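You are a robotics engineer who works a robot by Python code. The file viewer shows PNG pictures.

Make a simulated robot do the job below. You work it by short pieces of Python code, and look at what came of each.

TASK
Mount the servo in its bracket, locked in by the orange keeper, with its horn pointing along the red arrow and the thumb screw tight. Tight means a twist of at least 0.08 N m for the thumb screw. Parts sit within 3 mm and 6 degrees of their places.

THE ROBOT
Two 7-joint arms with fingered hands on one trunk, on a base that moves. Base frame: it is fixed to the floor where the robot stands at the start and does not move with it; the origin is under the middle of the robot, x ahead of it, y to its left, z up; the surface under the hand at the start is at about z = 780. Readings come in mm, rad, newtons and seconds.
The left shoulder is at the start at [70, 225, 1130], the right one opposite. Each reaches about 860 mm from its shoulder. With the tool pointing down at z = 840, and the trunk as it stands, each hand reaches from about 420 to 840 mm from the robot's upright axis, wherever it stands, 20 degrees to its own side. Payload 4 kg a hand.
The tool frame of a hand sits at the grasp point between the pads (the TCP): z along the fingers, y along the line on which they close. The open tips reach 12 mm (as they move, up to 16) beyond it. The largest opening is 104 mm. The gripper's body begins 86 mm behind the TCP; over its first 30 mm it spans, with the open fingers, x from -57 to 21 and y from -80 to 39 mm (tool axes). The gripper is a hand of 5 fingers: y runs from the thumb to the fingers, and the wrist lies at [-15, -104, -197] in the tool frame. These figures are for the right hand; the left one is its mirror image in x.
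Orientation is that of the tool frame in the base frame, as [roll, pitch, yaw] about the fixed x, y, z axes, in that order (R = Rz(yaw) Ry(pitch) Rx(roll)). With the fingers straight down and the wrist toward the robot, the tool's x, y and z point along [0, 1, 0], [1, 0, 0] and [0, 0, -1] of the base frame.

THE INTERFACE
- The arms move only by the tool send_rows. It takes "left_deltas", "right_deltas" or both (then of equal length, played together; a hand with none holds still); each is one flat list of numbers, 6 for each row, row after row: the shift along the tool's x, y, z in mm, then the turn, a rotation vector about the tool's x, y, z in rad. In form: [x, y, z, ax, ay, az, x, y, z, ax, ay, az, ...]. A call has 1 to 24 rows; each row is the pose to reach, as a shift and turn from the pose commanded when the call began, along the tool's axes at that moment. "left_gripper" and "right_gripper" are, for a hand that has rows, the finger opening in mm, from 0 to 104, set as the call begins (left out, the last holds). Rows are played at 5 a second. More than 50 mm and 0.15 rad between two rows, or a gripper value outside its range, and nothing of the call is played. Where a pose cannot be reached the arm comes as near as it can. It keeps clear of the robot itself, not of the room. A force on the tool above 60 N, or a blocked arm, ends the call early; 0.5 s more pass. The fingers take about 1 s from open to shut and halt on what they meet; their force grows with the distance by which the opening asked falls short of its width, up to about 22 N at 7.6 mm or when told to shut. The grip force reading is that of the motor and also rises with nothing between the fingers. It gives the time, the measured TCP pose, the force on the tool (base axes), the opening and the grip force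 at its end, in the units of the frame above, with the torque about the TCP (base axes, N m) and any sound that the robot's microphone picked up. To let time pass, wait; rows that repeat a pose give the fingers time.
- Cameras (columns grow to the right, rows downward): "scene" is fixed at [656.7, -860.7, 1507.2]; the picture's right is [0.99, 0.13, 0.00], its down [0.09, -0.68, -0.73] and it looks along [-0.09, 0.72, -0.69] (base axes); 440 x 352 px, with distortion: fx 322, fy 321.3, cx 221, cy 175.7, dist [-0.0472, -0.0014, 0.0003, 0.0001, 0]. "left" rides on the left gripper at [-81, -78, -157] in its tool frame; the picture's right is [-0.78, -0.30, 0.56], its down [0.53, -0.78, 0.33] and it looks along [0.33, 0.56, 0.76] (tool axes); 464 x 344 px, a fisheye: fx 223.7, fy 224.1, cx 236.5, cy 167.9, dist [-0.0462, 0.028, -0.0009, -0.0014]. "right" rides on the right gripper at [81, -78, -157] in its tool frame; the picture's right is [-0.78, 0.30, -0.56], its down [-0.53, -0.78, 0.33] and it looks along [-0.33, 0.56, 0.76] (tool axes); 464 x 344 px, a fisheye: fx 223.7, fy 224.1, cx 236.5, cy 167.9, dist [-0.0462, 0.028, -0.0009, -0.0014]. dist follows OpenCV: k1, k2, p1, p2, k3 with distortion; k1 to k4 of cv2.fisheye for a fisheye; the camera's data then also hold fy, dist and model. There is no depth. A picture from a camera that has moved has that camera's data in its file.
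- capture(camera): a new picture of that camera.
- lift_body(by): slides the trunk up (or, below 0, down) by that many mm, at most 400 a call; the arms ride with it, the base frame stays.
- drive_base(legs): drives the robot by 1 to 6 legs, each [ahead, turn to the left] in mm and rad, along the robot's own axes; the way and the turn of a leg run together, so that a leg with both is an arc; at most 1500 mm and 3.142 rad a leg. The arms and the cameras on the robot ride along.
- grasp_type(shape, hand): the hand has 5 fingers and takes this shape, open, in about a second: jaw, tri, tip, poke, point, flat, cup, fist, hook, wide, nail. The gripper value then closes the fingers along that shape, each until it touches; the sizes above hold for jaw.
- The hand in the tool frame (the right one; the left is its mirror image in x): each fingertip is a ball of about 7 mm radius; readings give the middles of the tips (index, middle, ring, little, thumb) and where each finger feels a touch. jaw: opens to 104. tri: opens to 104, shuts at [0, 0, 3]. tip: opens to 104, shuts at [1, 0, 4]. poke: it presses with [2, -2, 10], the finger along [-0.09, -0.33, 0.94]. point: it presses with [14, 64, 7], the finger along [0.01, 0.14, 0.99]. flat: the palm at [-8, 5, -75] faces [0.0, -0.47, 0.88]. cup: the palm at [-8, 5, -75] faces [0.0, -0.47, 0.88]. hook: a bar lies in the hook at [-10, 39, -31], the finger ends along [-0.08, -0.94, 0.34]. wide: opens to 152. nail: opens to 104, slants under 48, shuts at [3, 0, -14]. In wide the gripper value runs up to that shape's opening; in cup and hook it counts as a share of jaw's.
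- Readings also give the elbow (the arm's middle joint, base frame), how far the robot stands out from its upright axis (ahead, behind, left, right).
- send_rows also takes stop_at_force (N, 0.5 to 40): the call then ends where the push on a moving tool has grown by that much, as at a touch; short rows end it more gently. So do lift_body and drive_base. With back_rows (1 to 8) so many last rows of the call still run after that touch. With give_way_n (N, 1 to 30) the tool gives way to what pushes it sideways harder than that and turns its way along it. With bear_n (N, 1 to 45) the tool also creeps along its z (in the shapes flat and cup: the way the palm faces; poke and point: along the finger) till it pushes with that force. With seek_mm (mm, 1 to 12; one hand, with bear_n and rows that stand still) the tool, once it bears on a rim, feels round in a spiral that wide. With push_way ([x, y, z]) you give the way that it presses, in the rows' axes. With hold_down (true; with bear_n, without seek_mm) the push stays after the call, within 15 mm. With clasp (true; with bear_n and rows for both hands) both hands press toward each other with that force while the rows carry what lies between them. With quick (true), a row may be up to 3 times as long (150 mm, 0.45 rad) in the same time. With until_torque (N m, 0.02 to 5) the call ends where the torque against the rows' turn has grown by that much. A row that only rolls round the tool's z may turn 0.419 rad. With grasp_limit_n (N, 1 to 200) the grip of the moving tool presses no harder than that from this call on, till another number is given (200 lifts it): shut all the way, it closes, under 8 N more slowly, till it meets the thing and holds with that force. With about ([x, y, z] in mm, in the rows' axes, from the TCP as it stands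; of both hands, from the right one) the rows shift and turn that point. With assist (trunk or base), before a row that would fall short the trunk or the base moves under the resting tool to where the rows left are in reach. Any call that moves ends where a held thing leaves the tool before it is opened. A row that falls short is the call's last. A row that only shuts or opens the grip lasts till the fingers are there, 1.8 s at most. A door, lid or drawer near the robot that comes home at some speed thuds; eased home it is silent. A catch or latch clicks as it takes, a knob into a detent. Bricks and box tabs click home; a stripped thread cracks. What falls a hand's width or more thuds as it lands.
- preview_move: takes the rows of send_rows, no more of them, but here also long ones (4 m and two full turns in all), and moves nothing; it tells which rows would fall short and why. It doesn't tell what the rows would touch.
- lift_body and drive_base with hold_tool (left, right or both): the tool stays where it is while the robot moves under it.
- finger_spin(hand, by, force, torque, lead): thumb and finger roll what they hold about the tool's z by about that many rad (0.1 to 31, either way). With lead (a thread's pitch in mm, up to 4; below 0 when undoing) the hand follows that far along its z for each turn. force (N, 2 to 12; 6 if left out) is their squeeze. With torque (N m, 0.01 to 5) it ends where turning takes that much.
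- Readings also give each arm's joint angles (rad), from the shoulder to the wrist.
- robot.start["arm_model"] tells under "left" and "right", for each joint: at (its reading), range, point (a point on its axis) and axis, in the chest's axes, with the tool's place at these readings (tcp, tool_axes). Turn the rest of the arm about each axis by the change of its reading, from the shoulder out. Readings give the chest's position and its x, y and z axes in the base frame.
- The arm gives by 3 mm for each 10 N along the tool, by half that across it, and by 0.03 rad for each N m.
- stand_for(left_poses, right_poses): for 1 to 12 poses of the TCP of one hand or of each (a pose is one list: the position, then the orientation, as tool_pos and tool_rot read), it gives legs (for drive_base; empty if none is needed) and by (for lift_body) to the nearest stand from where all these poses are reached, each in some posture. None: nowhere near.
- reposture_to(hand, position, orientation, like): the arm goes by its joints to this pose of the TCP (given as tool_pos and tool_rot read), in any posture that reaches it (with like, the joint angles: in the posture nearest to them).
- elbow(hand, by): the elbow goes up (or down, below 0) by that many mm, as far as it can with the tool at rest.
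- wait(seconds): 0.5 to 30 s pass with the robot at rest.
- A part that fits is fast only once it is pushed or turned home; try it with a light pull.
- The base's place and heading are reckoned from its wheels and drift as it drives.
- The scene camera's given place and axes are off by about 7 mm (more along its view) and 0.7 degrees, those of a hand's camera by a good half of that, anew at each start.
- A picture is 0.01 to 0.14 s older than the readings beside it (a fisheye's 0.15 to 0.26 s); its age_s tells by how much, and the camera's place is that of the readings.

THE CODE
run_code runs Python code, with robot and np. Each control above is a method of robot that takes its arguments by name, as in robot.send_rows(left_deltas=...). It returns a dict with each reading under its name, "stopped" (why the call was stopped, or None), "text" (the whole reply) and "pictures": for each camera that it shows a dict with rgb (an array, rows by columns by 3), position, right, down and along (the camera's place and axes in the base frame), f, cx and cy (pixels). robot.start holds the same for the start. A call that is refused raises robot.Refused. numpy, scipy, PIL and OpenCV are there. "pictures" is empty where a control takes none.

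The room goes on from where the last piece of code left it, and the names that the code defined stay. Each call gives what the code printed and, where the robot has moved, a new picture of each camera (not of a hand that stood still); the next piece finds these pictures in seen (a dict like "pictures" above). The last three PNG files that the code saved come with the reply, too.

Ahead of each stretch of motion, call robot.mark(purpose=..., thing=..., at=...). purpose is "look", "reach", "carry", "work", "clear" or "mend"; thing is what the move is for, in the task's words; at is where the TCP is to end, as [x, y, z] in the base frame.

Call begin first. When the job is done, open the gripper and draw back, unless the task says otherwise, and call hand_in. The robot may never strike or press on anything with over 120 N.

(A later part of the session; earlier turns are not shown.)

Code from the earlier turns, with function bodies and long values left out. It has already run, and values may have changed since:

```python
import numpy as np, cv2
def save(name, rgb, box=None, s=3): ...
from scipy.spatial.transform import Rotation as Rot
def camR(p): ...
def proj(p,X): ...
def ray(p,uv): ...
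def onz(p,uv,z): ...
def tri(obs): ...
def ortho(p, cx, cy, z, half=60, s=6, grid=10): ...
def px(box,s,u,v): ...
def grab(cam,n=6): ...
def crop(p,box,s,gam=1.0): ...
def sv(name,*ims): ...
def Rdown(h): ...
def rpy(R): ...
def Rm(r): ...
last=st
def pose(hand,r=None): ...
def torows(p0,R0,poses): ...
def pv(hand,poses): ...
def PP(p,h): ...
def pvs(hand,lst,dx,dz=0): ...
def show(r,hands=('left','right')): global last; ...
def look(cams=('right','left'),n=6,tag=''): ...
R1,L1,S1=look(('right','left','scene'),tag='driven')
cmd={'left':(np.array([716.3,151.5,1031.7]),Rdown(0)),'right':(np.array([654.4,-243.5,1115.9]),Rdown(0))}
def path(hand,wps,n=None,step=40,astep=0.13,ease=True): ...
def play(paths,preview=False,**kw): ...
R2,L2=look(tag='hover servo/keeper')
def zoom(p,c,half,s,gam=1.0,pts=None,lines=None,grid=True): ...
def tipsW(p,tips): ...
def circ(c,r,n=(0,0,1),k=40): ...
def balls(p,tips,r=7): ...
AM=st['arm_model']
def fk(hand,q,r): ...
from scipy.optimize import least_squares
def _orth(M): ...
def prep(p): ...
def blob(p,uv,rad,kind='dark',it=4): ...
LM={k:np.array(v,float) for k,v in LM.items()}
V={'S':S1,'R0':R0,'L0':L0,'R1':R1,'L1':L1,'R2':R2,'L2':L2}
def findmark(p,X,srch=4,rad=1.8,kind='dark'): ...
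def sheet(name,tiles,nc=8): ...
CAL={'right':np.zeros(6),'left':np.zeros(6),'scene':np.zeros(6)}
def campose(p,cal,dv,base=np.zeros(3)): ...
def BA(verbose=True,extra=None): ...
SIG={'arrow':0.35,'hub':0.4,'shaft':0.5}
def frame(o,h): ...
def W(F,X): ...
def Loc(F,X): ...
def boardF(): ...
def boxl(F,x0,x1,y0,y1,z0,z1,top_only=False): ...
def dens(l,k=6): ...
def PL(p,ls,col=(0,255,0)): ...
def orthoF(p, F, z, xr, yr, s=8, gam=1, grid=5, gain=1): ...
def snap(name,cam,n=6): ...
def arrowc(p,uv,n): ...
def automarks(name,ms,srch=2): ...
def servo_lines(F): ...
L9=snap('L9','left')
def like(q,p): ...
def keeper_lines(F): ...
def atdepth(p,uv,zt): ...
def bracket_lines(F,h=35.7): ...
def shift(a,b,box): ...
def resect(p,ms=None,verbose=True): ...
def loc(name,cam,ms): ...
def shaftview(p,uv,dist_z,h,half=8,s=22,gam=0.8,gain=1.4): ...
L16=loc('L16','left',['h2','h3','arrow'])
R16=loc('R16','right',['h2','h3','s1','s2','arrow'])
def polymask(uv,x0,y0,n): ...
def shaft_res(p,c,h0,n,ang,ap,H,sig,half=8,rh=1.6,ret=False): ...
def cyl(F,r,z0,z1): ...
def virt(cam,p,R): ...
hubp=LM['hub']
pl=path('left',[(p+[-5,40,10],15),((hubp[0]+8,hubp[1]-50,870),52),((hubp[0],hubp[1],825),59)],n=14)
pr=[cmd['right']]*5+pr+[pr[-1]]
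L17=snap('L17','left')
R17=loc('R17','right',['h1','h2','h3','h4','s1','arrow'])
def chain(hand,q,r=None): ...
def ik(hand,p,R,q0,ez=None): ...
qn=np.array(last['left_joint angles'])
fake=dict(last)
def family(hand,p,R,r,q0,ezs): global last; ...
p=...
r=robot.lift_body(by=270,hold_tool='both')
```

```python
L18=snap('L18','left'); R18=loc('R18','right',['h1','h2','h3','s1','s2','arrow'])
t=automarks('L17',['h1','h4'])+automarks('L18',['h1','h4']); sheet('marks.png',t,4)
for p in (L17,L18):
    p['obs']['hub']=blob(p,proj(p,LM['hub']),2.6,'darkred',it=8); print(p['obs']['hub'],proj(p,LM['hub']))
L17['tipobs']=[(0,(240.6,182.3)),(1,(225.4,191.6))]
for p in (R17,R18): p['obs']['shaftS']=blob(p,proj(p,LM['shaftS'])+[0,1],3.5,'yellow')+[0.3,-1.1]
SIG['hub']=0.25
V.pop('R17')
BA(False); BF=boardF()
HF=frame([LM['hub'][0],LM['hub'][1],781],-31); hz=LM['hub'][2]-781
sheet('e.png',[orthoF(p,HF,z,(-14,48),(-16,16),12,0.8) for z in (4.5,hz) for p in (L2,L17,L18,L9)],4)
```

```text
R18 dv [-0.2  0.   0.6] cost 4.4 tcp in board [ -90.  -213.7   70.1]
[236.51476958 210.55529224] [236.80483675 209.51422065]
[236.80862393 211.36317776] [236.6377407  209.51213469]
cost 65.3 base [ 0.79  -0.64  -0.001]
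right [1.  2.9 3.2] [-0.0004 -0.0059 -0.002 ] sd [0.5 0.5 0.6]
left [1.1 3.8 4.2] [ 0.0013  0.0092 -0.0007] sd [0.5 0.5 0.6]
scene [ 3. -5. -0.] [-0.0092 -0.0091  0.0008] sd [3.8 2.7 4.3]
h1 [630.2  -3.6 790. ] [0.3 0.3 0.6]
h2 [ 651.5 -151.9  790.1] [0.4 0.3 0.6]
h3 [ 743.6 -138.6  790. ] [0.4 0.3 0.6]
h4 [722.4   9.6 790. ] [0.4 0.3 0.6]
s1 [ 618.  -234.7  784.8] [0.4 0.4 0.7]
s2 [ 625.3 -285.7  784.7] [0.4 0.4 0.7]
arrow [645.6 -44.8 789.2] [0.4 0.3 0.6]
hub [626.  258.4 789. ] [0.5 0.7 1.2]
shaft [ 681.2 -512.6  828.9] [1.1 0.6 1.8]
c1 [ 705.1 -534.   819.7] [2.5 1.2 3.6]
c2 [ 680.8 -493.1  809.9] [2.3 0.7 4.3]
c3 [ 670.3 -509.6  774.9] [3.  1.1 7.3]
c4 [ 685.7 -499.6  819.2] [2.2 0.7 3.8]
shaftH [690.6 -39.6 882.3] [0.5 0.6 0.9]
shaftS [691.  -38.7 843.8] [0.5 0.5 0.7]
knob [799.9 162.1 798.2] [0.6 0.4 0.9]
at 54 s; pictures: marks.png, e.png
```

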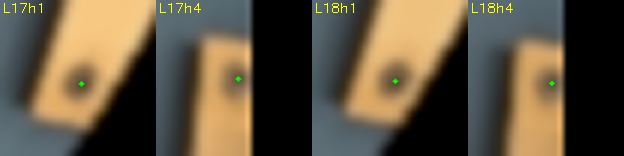

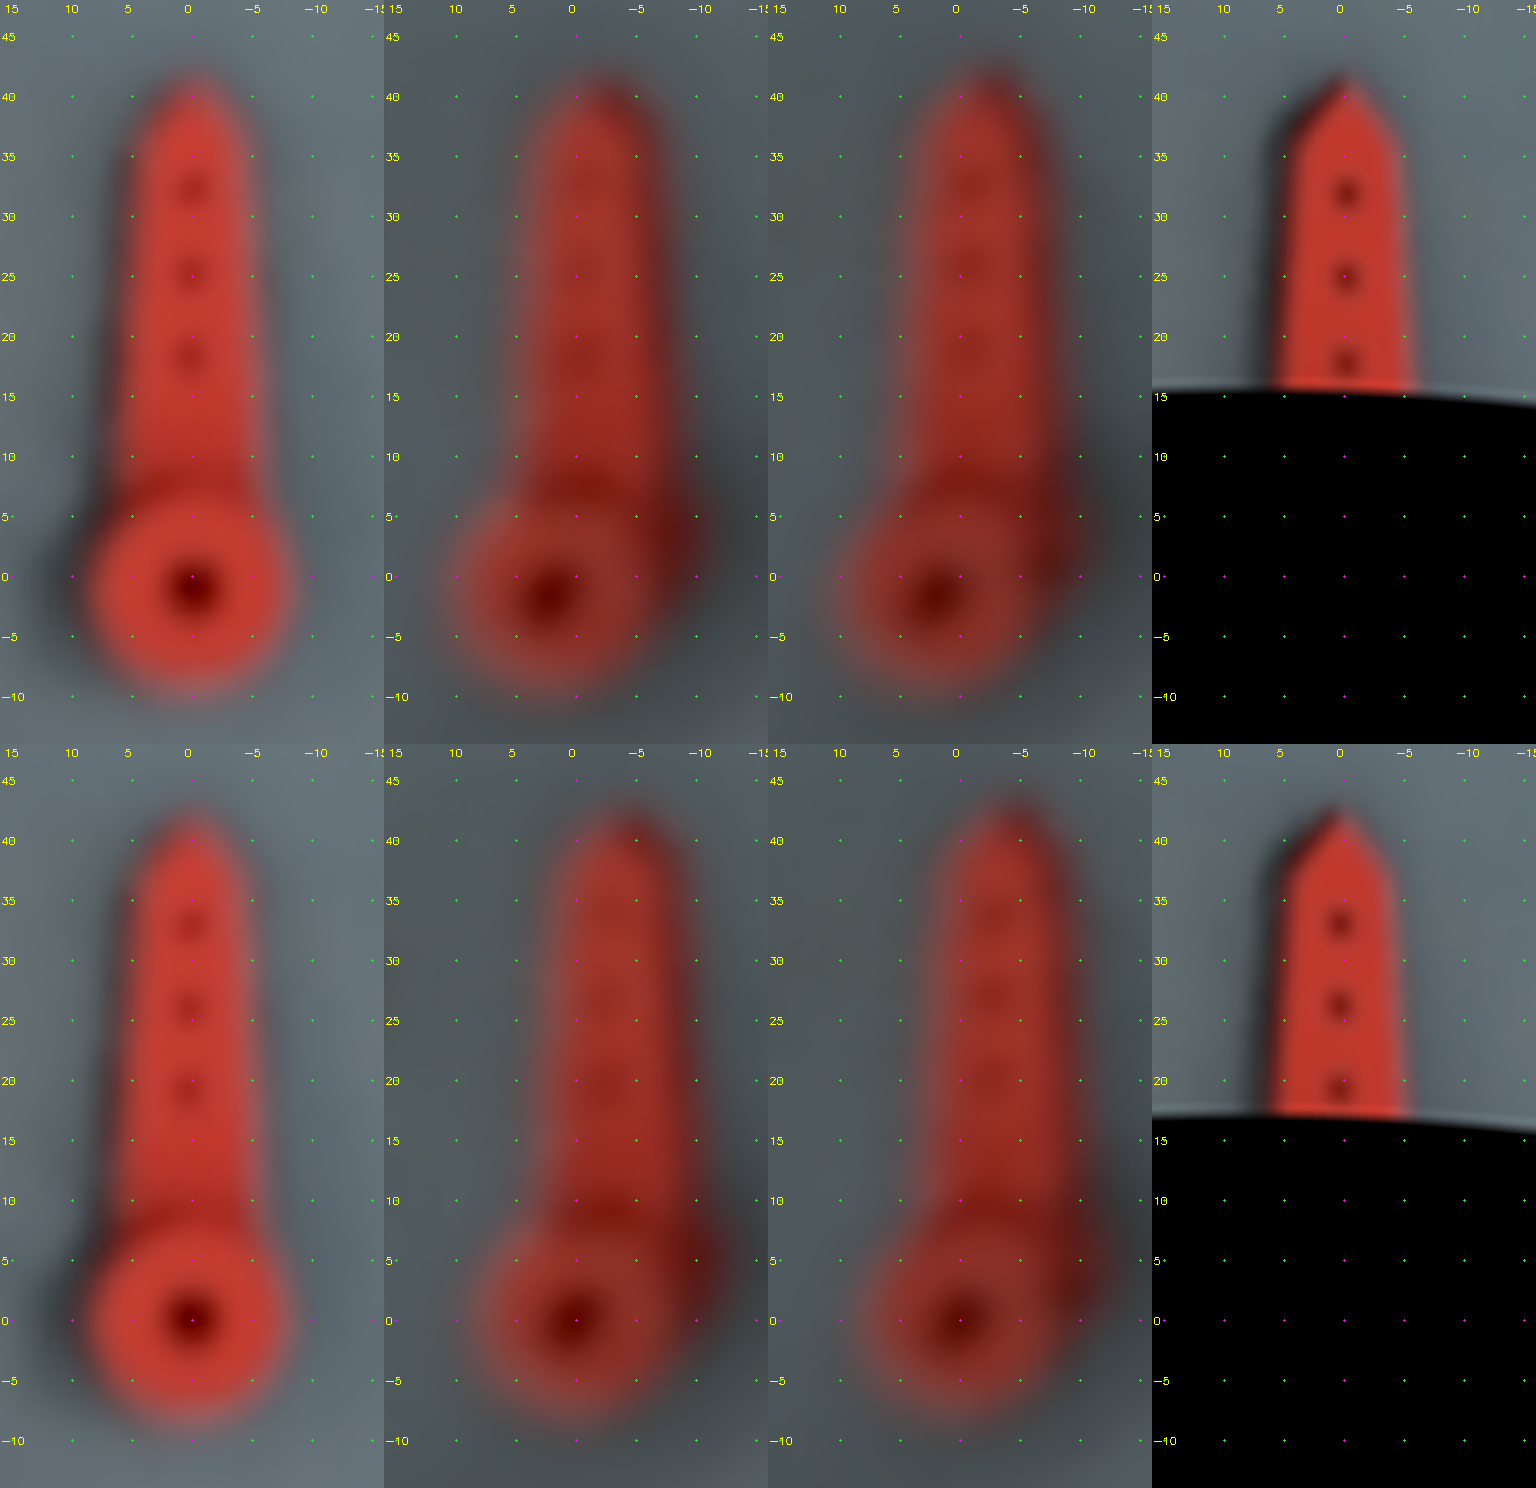

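```python
cmd['left']=(L18['tp'].copy(),cmd['left'][1]); cmd['right']=(R18['tp'].copy(),cmd['right'][1])
Rg=Rdown(59); g=LM['hub']-Rg@[0.2,0.6,0]; g[2]=798
pl=path('left',[(g+[2,-14,24],57),(g,59)],n=8); pr=path('right',[((621.6,-260.2,852),10)],n=8)
print(play({'left':pl,'right':pr},preview=True))
robot.mark(purpose='reach',thing='horn',at=[float(g[0]),float(g[1]),791])
r=play({'left':pl,'right':pr},left_gripper=32); print(r['left_elbow'],r['stands out'],[l for l in r['text'].split('\n') if 'leant' in l])
L19=snap('L19','left'); print(L19['tp'],L19['tips'])
def horn_lines(F):
    return [W(F,circ([0,0,8],8.3)),W(F,circ([0,0,8],2)),W(F,[[6,5.8,3.5],[36,4.1,3.5],[41.3,0,3.5],[36,-4.1,3.5],[6,-5.8,3.5]])]
sv('a.png',zoom(L19,(255,210),45,11,0.8,lines=PL(L19,horn_lines(HF))+[(b_,(255,255,0)) for b_ in balls(L19,L19['tips'][[0,1,4]])]))
```

```text
every row is in reach
left fingertips at the last pose, as now bent (base frame): [[646.0, 274.0, 794.0], [631.0, 284.0, 794.0], [600.0, 265.0, 853.0], [591.0, 269.0, 860.0], [612.0, 235.0, 795.0]]
right fingertips at the last pose, as now bent (base frame): [[646.0, -256.0, 849.0], [619.0, -270.0, 900.0], [619.0, -286.0, 908.0], [620.0, -297.0, 914.0], [596.0, -265.0, 850.0]]
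t 55.9 stopped: None
left [624.8, 257.9, 797.2] head 58.9 z [-0.    -0.004 -1.   ] F [-0.3, 0.3, 0.3] T [0.01, 0.01, -0.02] w 31.2 gf 0.1
right [621.2, -258.7, 852.4] head 9.8 z [ 0.001 -0.003 -1.   ] F [0.6, 0.0, -0.2] T [0.0, 0.01, 0.0] w 35.2 gf 0.0
   meas-cmd [-1.1  0.1 -0.8] [-0.0041  0.0001 -0.0015]
   meas-cmd [-0.4  1.5  0.4] [-0.0029 -0.0011 -0.0033]
[428.1, 359.4, 1209.2] [543.0, 270.0, 440.0, 515.0] []
[624.75579901 257.39221615 797.56446359] [[ -8.1  23.1   4. ]
 [  8.7  22.9   4.2]
 [ 24.9  -7.4 -56.3]
 [ 35.7  -8.1 -60.5]
 [  0.7 -23.6   2.6]]
at 56 s; pictures: scene, right, left, a.png
```

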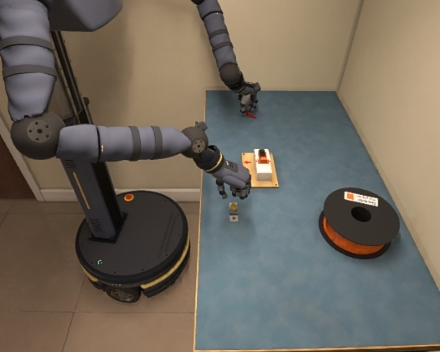

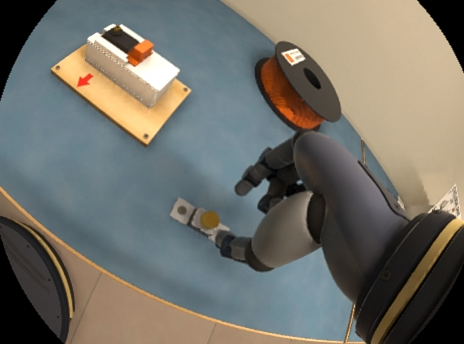

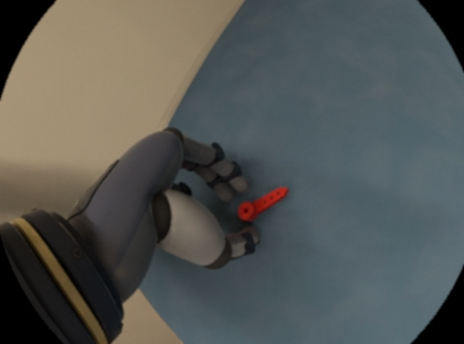

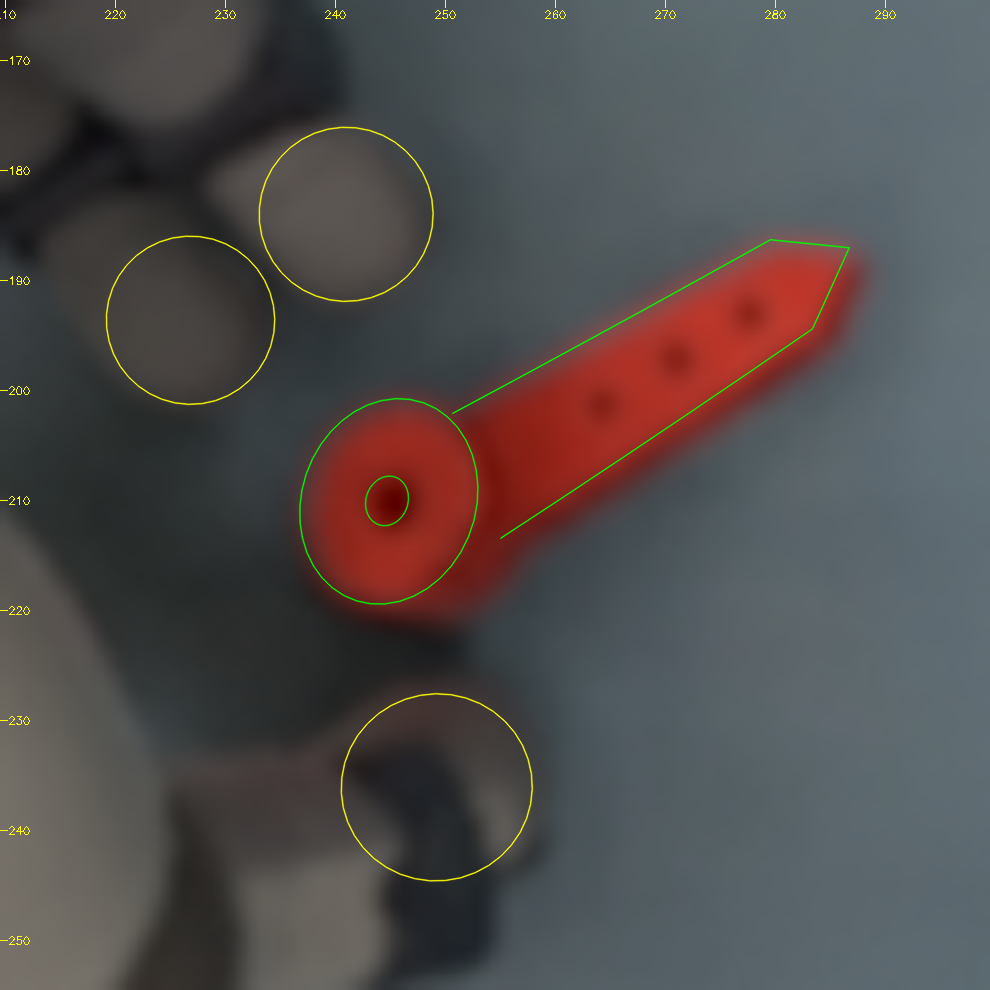

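```python
L19['obs']['hub']=blob(L19,(245.1,210.1),3,'darkred'); resect(L19)
ht=(LM['hub']-L19['tp'])@L19['tR']; print('hub in tool',ht)
p,R=cmd['left']; p1=p+R@[ht[0]-0.3,ht[1]-0.6,0]
ps=[(p1+[0,0,-d],R) for d in (2,3.5,4.7,5.6,6.4,7.2,8,8.8,9.6,10.4,11.2)]
robot.mark(purpose='reach',thing='horn',at=[float(p1[0]),float(p1[1]),791])
r=play({'left':ps},stop_at_force=2,left_gripper=26); print(r['left_fingertips'],r.get('left_touch'))
L20=snap('L20','left')
L20['obs']['hub']=blob(L20,proj(L20,LM['hub']),3,'darkred',it=8); resect(L20); print((LM['hub']-L20['tp'])@L20['tR'])
sv('a.png',zoom(L20,(255,210),45,11,0.8,lines=PL(L20,horn_lines(HF))+[(b_,(255,255,0)) for b_ in balls(L20,L20['tips'][[0,1,4]])]))
```

```text
L19 dv [-0.2  0.5  0.3] cost 0.3 tcp in board [-15.1 334.5   7.9]
hub in tool [-0.98007988  1.22771396  8.9151298 ]
t 57.9 stopped: stopped in row 7 (left hand): the force on the tool changed by as much as was asked; the commanded pose now lies on the row's line, as far along as the tool got
left [625.8, 256.2, 791.5] head 58.9 z [-0.    -0.004 -1.   ] F [0.5, 0.3, 1.1] T [-0.01, -0.02, -0.01] w 27.4 gf 0.0
   meas-cmd [0. 0. 0.] [0. 0. 0.]
[[-7.9, 19.9, 2.6], [8.6, 20.6, 4.0], [25.0, -7.0, -55.1], [37.0, -7.9, -61.7], [0.5, -21.2, 2.6]] [None, None, None, None, [-2.1, -24.5, 11.6]]
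L20 dv [0.6 0.4 0.2] cost 0.5 tcp in board [-13.  333.3   2.7]
[1.38433509 0.84155155 3.69754139]
at 58 s; pictures: scene, left, a.png
```

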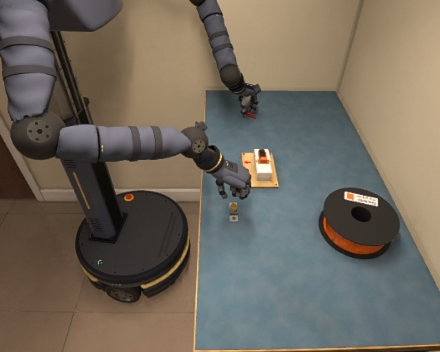

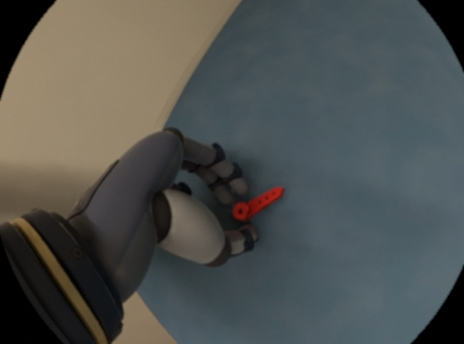

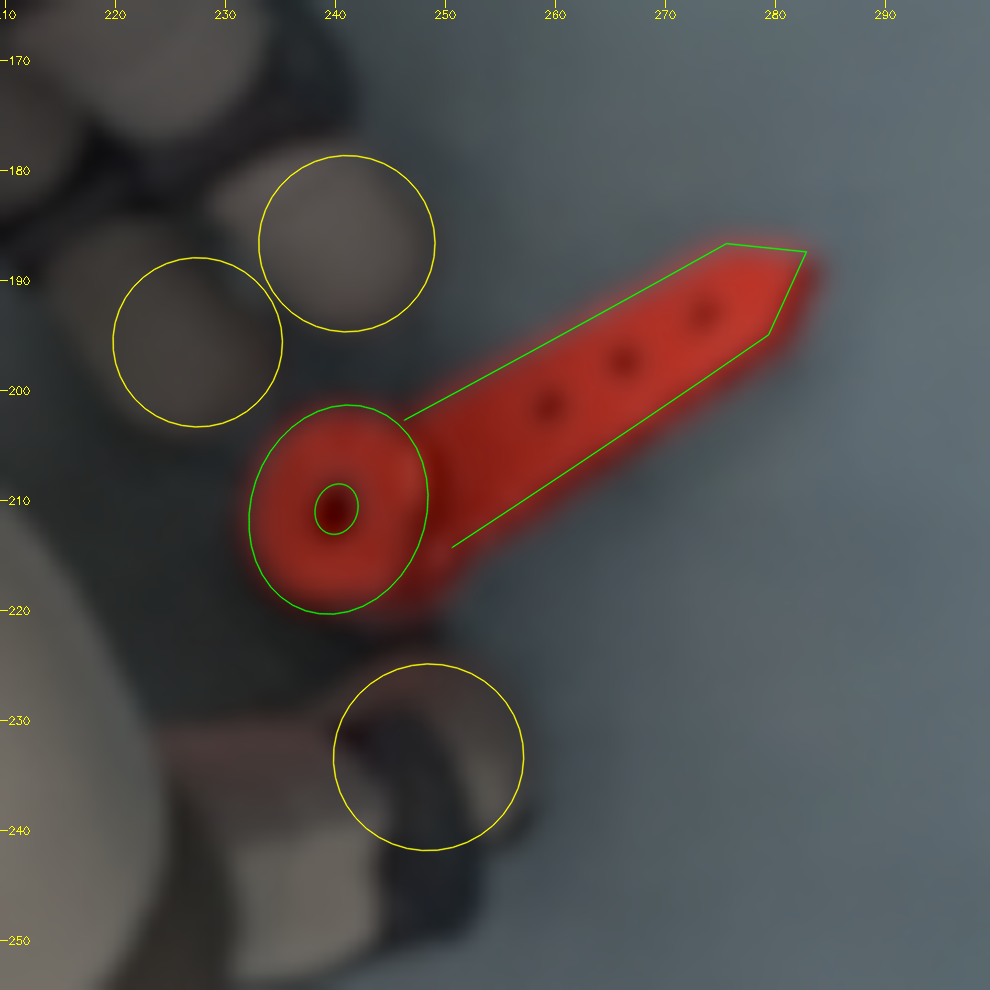

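```python
p,R=cmd['left']; p1=p+R@[0.6,0,0.8]
r=play({'left':[(p1,R)]*3},left_gripper=0,grasp_limit_n=10); print(r['left_fingertips'],r.get('left_touch'))
L21=snap('L21','left'); V.pop('L21')
sv('a.png',zoom(L21,(255,210),45,11,0.8,lines=PL(L21,horn_lines(HF))+[(b_,(255,255,0)) for b_ in balls(L21,L21['tips'][[0,1,4]])]),zoom(L21,(255,210),45,11,0.8))
```

```text
t 58.9 stopped: None
left [625.5, 255.2, 792.4] head 58.8 z [ 0.001 -0.006 -1.   ] F [-1.0, -1.4, 4.9] T [-0.11, 0.05, 0.01] w 5.8 gf 0.1
   meas-cmd [ 0.2 -1.3  1.7] [-0.0019 -0.0012 -0.002 ]
[[-8.0, 11.0, 3.8], [8.6, 9.2, 4.9], [25.0, -7.0, -55.1], [37.0, -7.9, -61.7], [0.3, -15.7, 4.0]] [[-7.9, 4.5, 6.9], [6.4, 4.1, 5.8], None, None, [-1.7, -17.4, 11.3]]
at 59 s; pictures: scene, left, a.png
```

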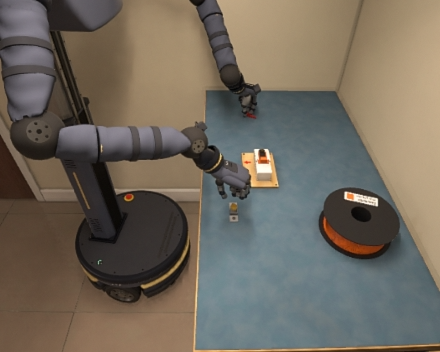

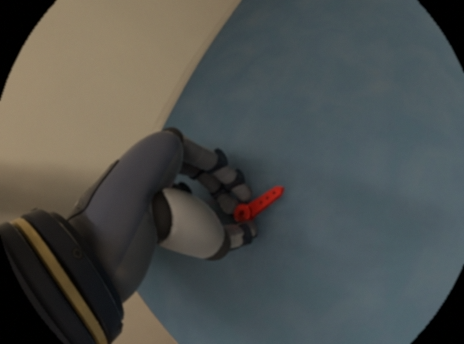

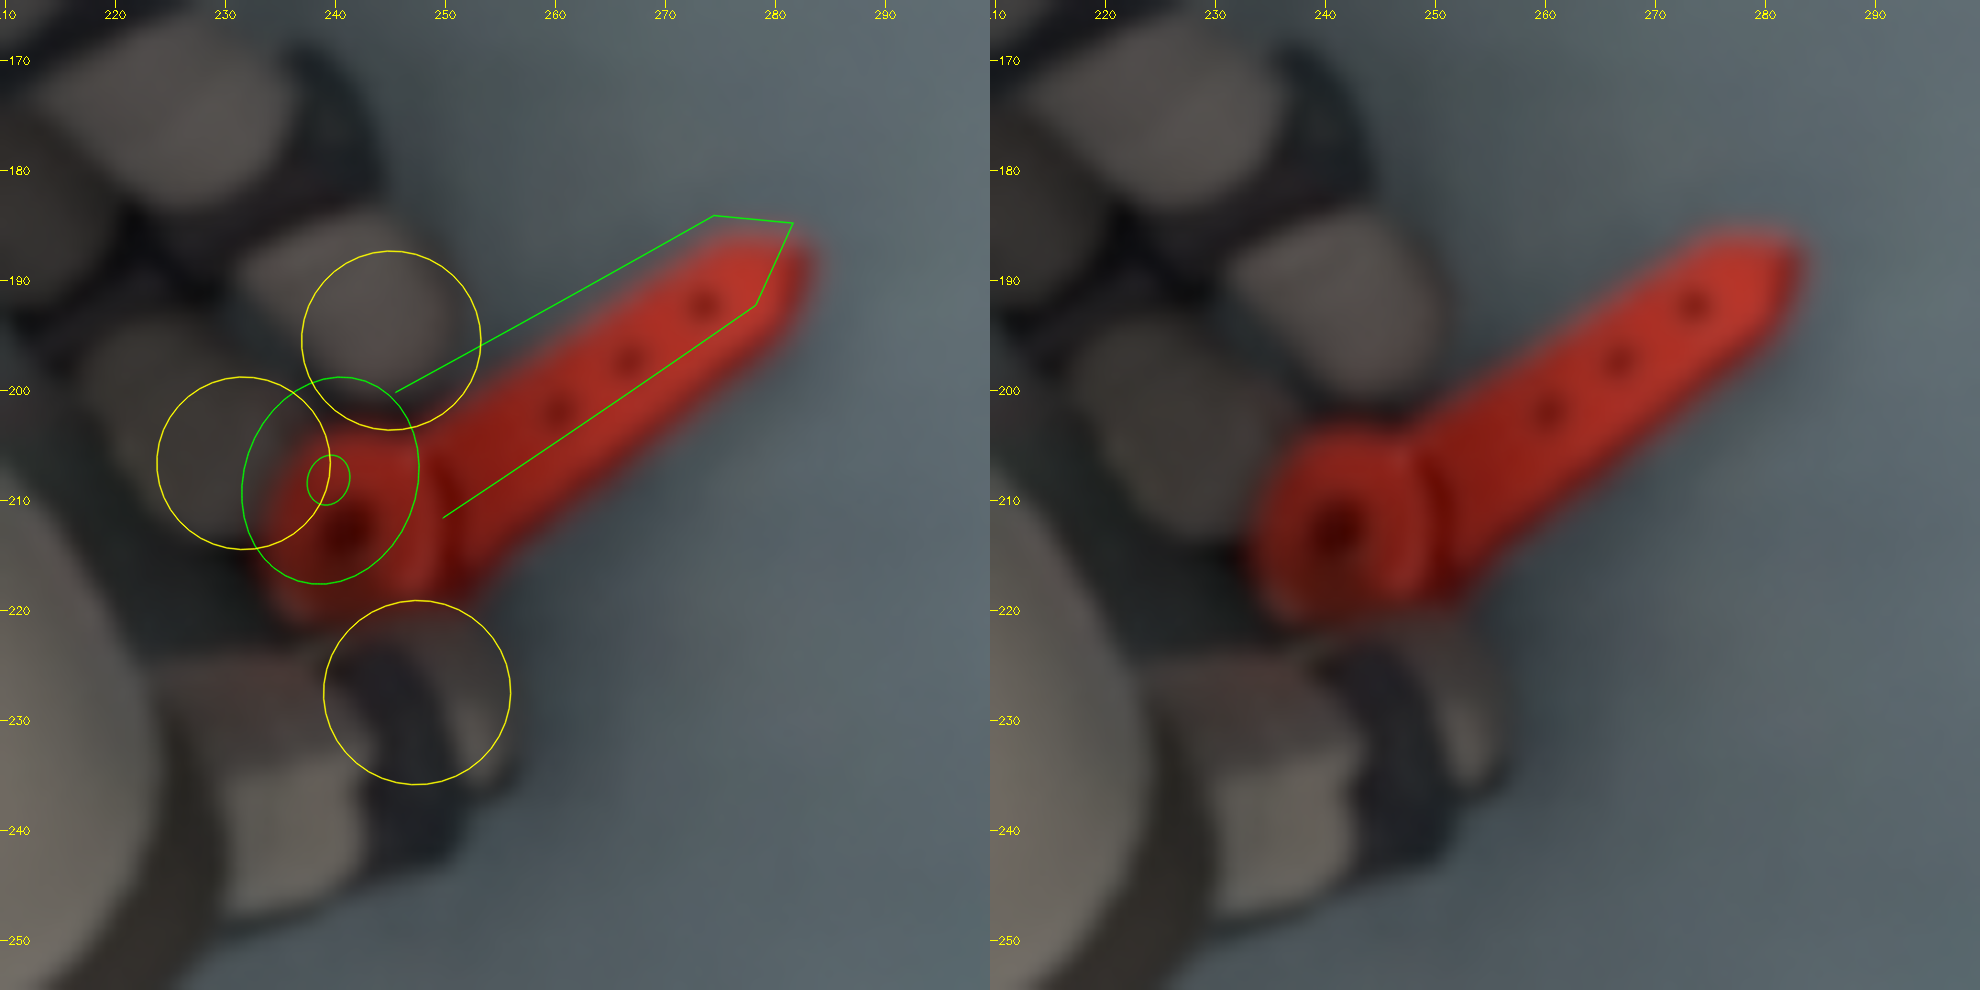

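```python
p,R=cmd['left']; p1=p+[0,0,0.8]
r=play({'left':[(p1,R)]*4},left_gripper=0,grasp_limit_n=10); print(r['left_fingertips'],r.get('left_touch'))
L21=snap('L21','left'); V.pop('L21')
sv('a.png',zoom(L21,(255,210),45,11,0.8,lines=[(b_,(255,255,0)) for b_ in balls(L21,L21['tips'][[0,1,4]])]),zoom(L21,(255,210),45,11,0.8))
```

```text
t 60.2 stopped: None
left [625.8, 257.4, 792.5] head 58.9 z [ 0.    -0.003 -1.   ] F [-0.6, -0.9, 2.2] T [-0.07, -0.01, 0.0] w 4.9 gf 9.7
   meas-cmd [0.5 0.9 1. ] [ 0.0009 -0.0005  0.    ]
[[-8.4, 10.1, 4.0], [9.3, 8.8, 4.0], [25.0, -7.2, -63.0], [36.1, -7.1, -69.0], [0.6, -13.4, 3.9]] [[-6.7, 5.9, 5.3], [5.1, 5.0, 4.0], None, None, [-1.0, -10.4, 5.8]]
at 60 s; pictures: scene, a.png
```

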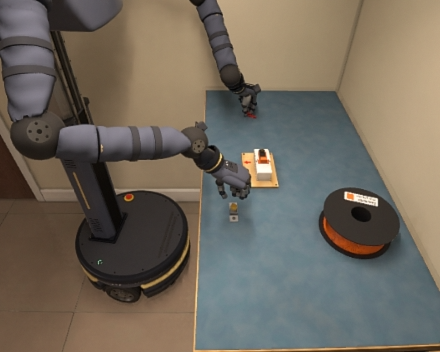

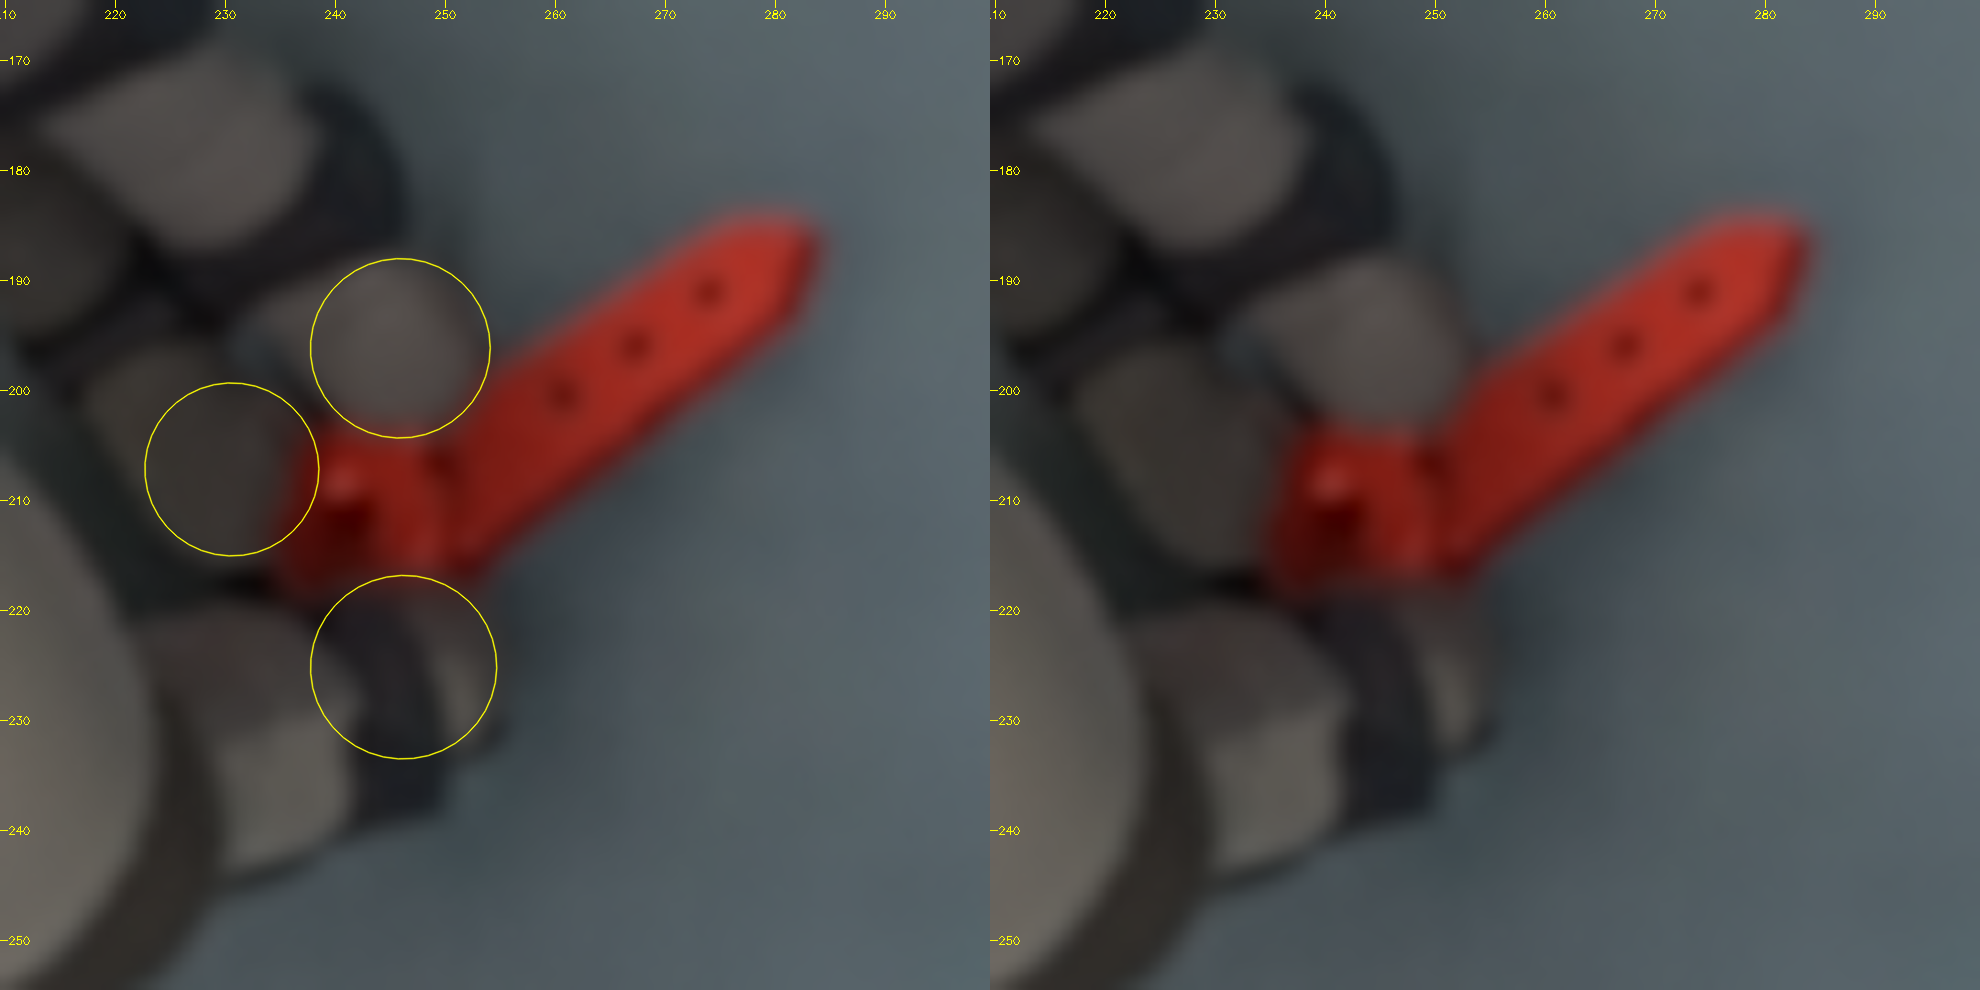

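```python
p,R=cmd['left']
robot.mark(purpose='carry',thing='horn',at=[691,-38.7,862])
r=play({'left':[(p+[0,-0.5,3],R),(p+[0.5,-2,9],R),(p+[1,-5,17],R)]}); print(r['left_fingertips'],r.get('left_touch'))
L22=snap('L22','left'); V.pop('L22')
def holes(p,guess): return np.array([blob(p,g,2.0,'darkred',it=8) for g in guess])
H21=holes(L21,[(241,211.5),(260.7,200.4),(267.3,195.9),(273.9,191.1)]); H22=holes(L22,H21); H20=holes(L20,[(240,211),(259.4,201.5),(266.2,197.3),(273.5,193)])
print(H20,H21,H22,sep='\n')
sv('a.png',zoom(L21,(255,210),45,11,0.8,pts=H21),zoom(L22,(255,210),45,11,0.8,pts=H22))
```

```text
t 61.3 stopped: None
left [628.4, 255.6, 807.7] head 58.9 z [ 0.001 -0.001 -1.   ] F [0.4, -0.2, -0.3] T [-0.02, 0.02, 0.03] w 4.8 gf 9.7
   meas-cmd [ 2.1  4.1 -0.8] [ 0.0031 -0.0007  0.    ]
[[-8.4, 10.1, 4.0], [9.3, 8.8, 4.0], [24.5, -3.7, -65.8], [37.6, -6.0, -68.9], [0.2, -12.6, 3.5]] [[-7.0, 6.1, 5.1], [4.6, 4.5, 3.7], None, None, [-0.8, -8.0, 3.7]]
[[240.11475835 210.83678368]
 [259.32922633 201.54509324]
 [266.20590813 197.42397923]
 [273.43138685 193.09073834]]
[[240.66964503 213.55380943]
 [260.52838379 200.49774392]
 [267.21876761 196.00580764]
 [273.90777094 191.08577985]]
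[[238.53131614 220.46318603]
 [260.49189811 200.38392552]
 [267.03315411 195.803529  ]
 [273.83251363 190.78891075]]
at 61 s; pictures: scene, left, a.png
```

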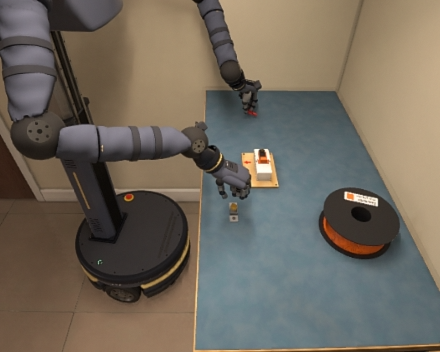

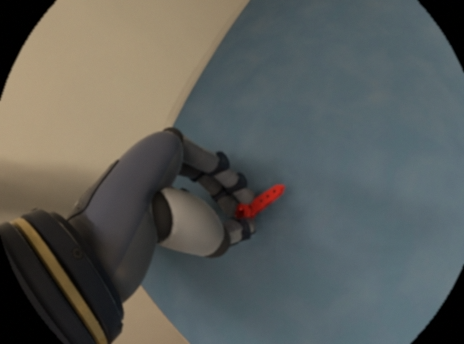

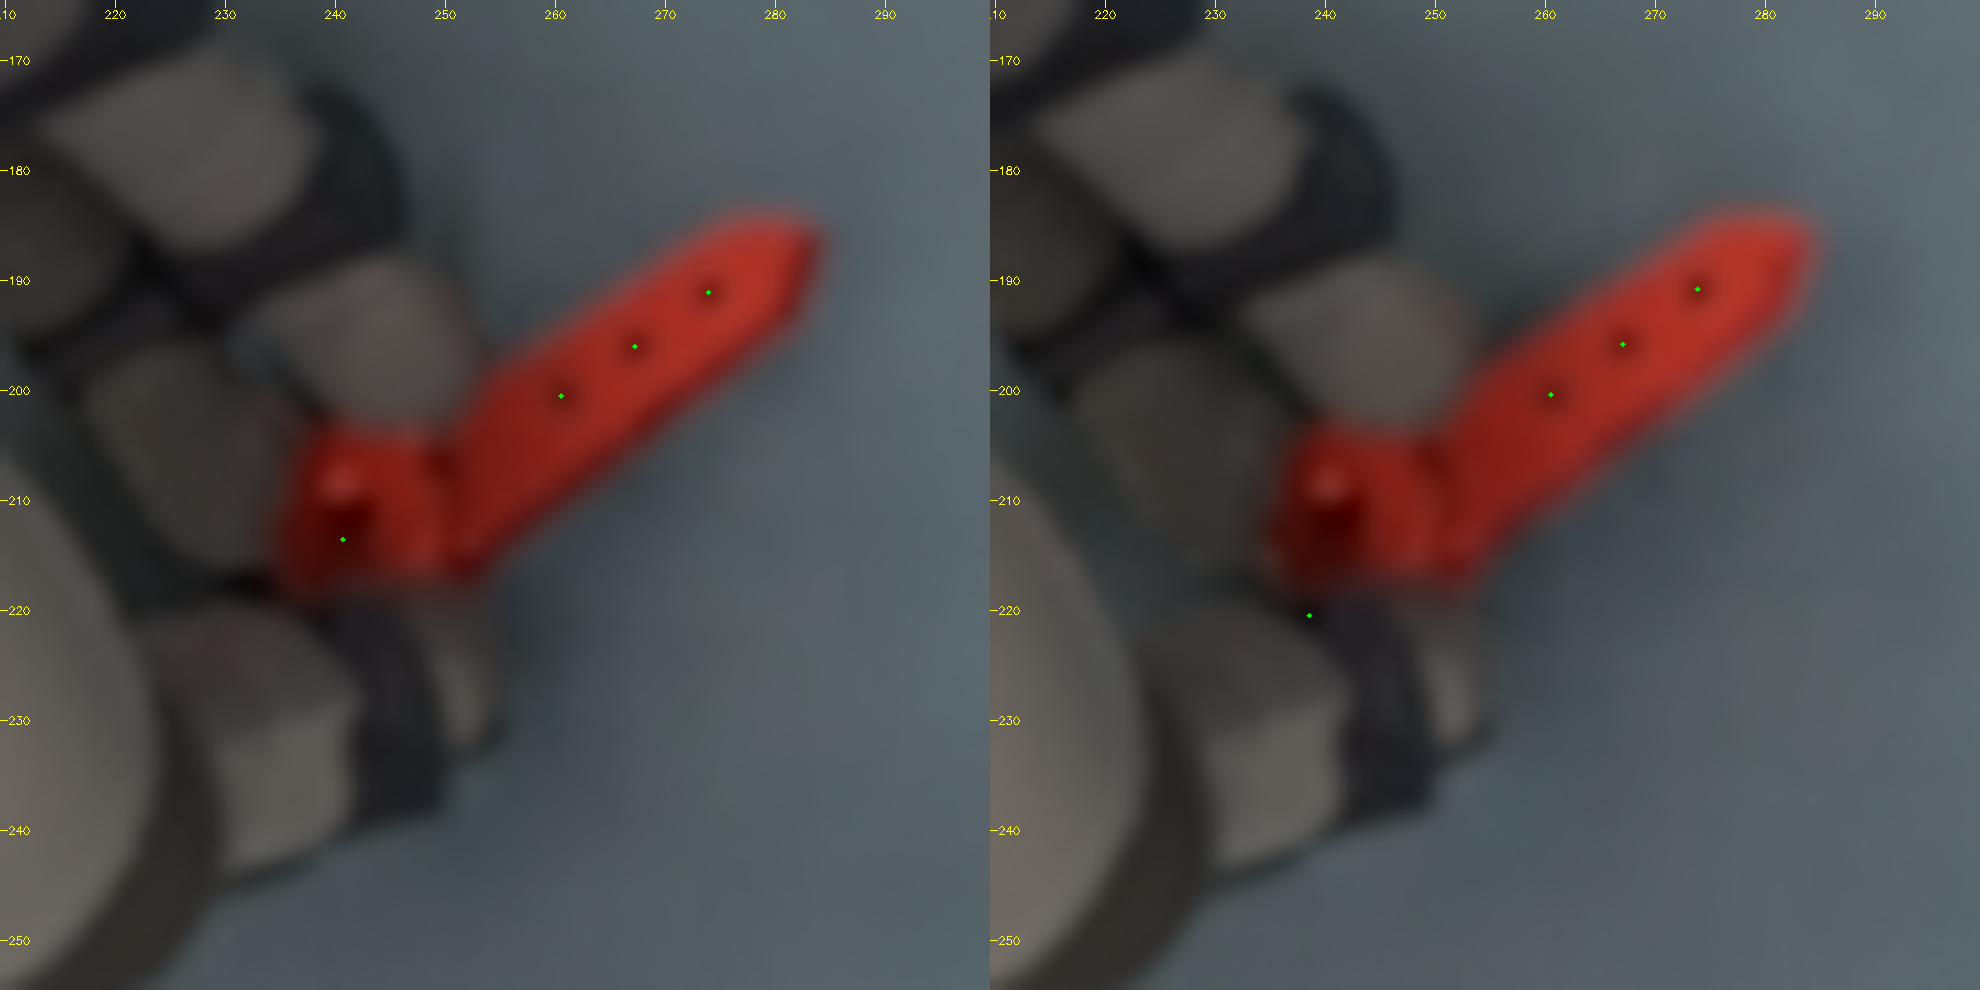

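```python
for nm,H,p in (('open',H20,L20),('held',H22,L22)):
    T=np.array([atdepth(p,u,8.2) for u in H[1:]]); d=(T[2]-T[0]); print(nm,T.round(2).tolist(),'len',np.linalg.norm(d).round(2),'yaw',np.degrees(np.arctan2(d[1],-d[0])).round(2),'hub from holes',(T[1]-25*d/np.linalg.norm(d)).round(2))
print(atdepth(L20,H20[0],3.7),atdepth(L22,(241.2,211.3),3.7))
def worst(ps,hand='left'):
    sh=np.array(last['chest position'])+[70,225,0]; out=[]
    for p,R in ps:
        w=p+R@[15,-104,-197]; d=w-sh; D=np.linalg.norm(d); u=d/D; a=(330.6**2-310.6**2+D*D)/(2*D); rr=np.sqrt(max(330.6**2-a*a,0)); c=sh+a*u
        n=np.array([-0.149,1,0]); out.append((round(423-0.149*460-(n@c+rr*np.linalg.norm(n-(n@u)*u))),round(D)))
    return out
cmd['left']=((L22['tp']+np.array(last['left_tool_pos']))/2,cmd['left'][1]); p=cmd['left'][0]
wps=[((650,170,832),42),((690,70,862),-10),((693,-20,874),-68),((691,-38.7,862),-86)]
ps=path('left',wps,n=23); print(worst([cmd['left']]+ps)); print(play({'left':ps},preview=True))
print(np.round([q[0] for q in ps]).tolist())
```

```text
open [[-16.34, 1.14, 8.2], [-23.41, 1.09, 8.2], [-30.67, 1.01, 8.2]] len 14.34 yaw -0.53 hub from holes [1.59 1.32 8.2 ]
held [[-17.7, 1.5, 8.2], [-24.64, 1.97, 8.2], [-31.8, 2.6, 8.2]] len 14.14 yaw 4.45 hub from holes [0.29 0.03 8.2 ]
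[1.38306266 0.78985305 3.7       ] [ 0.55055604 -0.1124461   3.7       ]
[(42, 539), (51, 537), (66, 534), (76, 532), (80, 531), (82, 530), (83, 529), (83, 529), (83, 530), (83, 531), (84, 532), (85, 534), (87, 537), (91, 541), (96, 545), (102, 551), (110, 558), (120, 566), (131, 575), (144, 585), (160, 596), (180, 608), (201, 620), (215, 626)]
every row is in reach
left fingertips at the last pose, as now bent (base frame): [[682.0, -52.0, 858.0], [700.0, -48.0, 858.0], [715.0, -35.0, 928.0], [727.0, -33.0, 932.0], [690.0, -28.0, 858.0]]
[[634.0, 232.0, 814.0], [643.0, 196.0, 825.0], [650.0, 169.0, 832.0], [657.0, 151.0, 838.0], [664.0, 136.0, 843.0], [670.0, 122.0, 847.0], [677.0, 110.0, 851.0], [682.0, 100.0, 855.0], [686.0, 89.0, 858.0], [689.0, 79.0, 860.0], [690.0, 68.0, 862.0], [691.0, 57.0, 864.0], [691.0, 45.0, 866.0], [692.0, 34.0, 868.0], [692.0, 23.0, 870.0], [692.0, 13.0, 871.0], [693.0, 3.0, 873.0], [693.0, -6.0, 873.0], [693.0, -15.0, 874.0], [693.0, -23.0, 874.0], [692.0, -30.0, 870.0], [691.0, -36.0, 865.0], [691.0, -39.0, 862.0]]
at 61 s; pictures: scene
```

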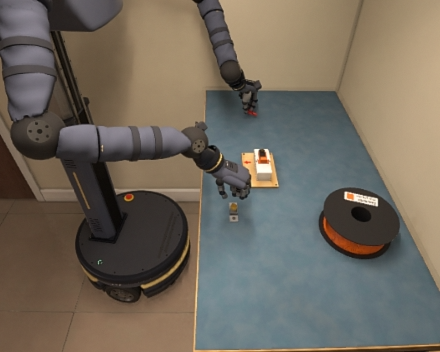

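```python
sx=LM['shaftS']; hd=-86.8; t=sx-Rdown(hd)@[0.35,-0.1,0]; t[2]=933
wps=[((648,175,835),44),((684,70,885),-8),((691,-15,922),-62),(t,hd)]
ps=path('left',wps,n=23); print(min(worst([cmd['left']]+ps))); print(play({'left':ps},preview=True).split('\n')[0])
robot.mark(purpose='carry',thing='horn',at=[float(t[0]),float(t[1]),863])
r=play({'left':ps}); print(r['left_fingertips'],r.get('left_touch'),r['left_elbow'],r['chest position'],[l for l in r['text'].split('\n') if 'leant' in l])
if r['stopped'] is None and r['left_gripper_force']>5:
    r=robot.lift_body(by=float(863-r['left_tool_pos'][2]),hold_tool='right'); show(r); print(r.get('left_touch'),r['chest position'])
    cmd['left']=pose('left'); cmd['right']=pose('right')
L23=loc('L23','left',['h1','h2','h4','arrow']); R23=loc('R23','right',['h1','h2','h3','s1','arrow']); S23=grab('scene'); like(S23,S1)
sv('a.png',zoom(L23,(255,212),45,11,0.8),zoom(R23,proj(R23,sx)+[0,5],30,16,0.8))
```

```text
(42, 539)
every row is in reach
t 66.6 stopped: None
left [689.7, -41.2, 933.7] head -86.7 z [ 0.001  0.008 -1.   ] F [-0.3, 0.3, -0.6] T [-0.01, 0.02, 0.03] w 4.2 gf 9.9
   meas-cmd [-0.9 -2.4  0.7] [ 0.0076 -0.0006  0.0022]
[[-8.7, 9.1, 4.8], [9.3, 8.8, 4.0], [24.5, -3.7, -65.8], [37.6, -6.0, -68.9], [-0.2, -13.6, 3.2]] [[-6.4, 7.2, 4.0], [5.2, 5.2, 4.3], None, None, [-0.3, -8.0, 4.2]] [521.0, 216.7, 1335.4] [126.5, -1.0, 1400.5] []
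t 68.4 stopped: None
left [689.5, -40.3, 861.9] head -86.6 z [ 0.001  0.005 -1.   ] F [0.7, 0.6, 0.2] T [0.0, 0.0, -0.01] w 4.8 gf 9.9
right [622.7, -259.5, 853.0] head 9.8 z [ 0.001 -0.003 -1.   ] F [0.6, -0.6, -0.1] T [-0.02, 0.0, 0.03] w 35.2 gf 0.0
[[-5.9, 4.7, 3.0], [4.8, 5.4, 4.8], None, None, [-0.1, -8.8, 3.7]] [126.6, -1.6, 1330.7]
L23 dv [-1.   0.4  0.2] cost 2.3 tcp in board [ 5.8 29.5 72.6]
R23 dv [-1.2  0.1 -0.5] cost 3.9 tcp in board [ -92.4 -176.9   62.9]
at 68 s; pictures: scene, left, marks.png, a.png
```

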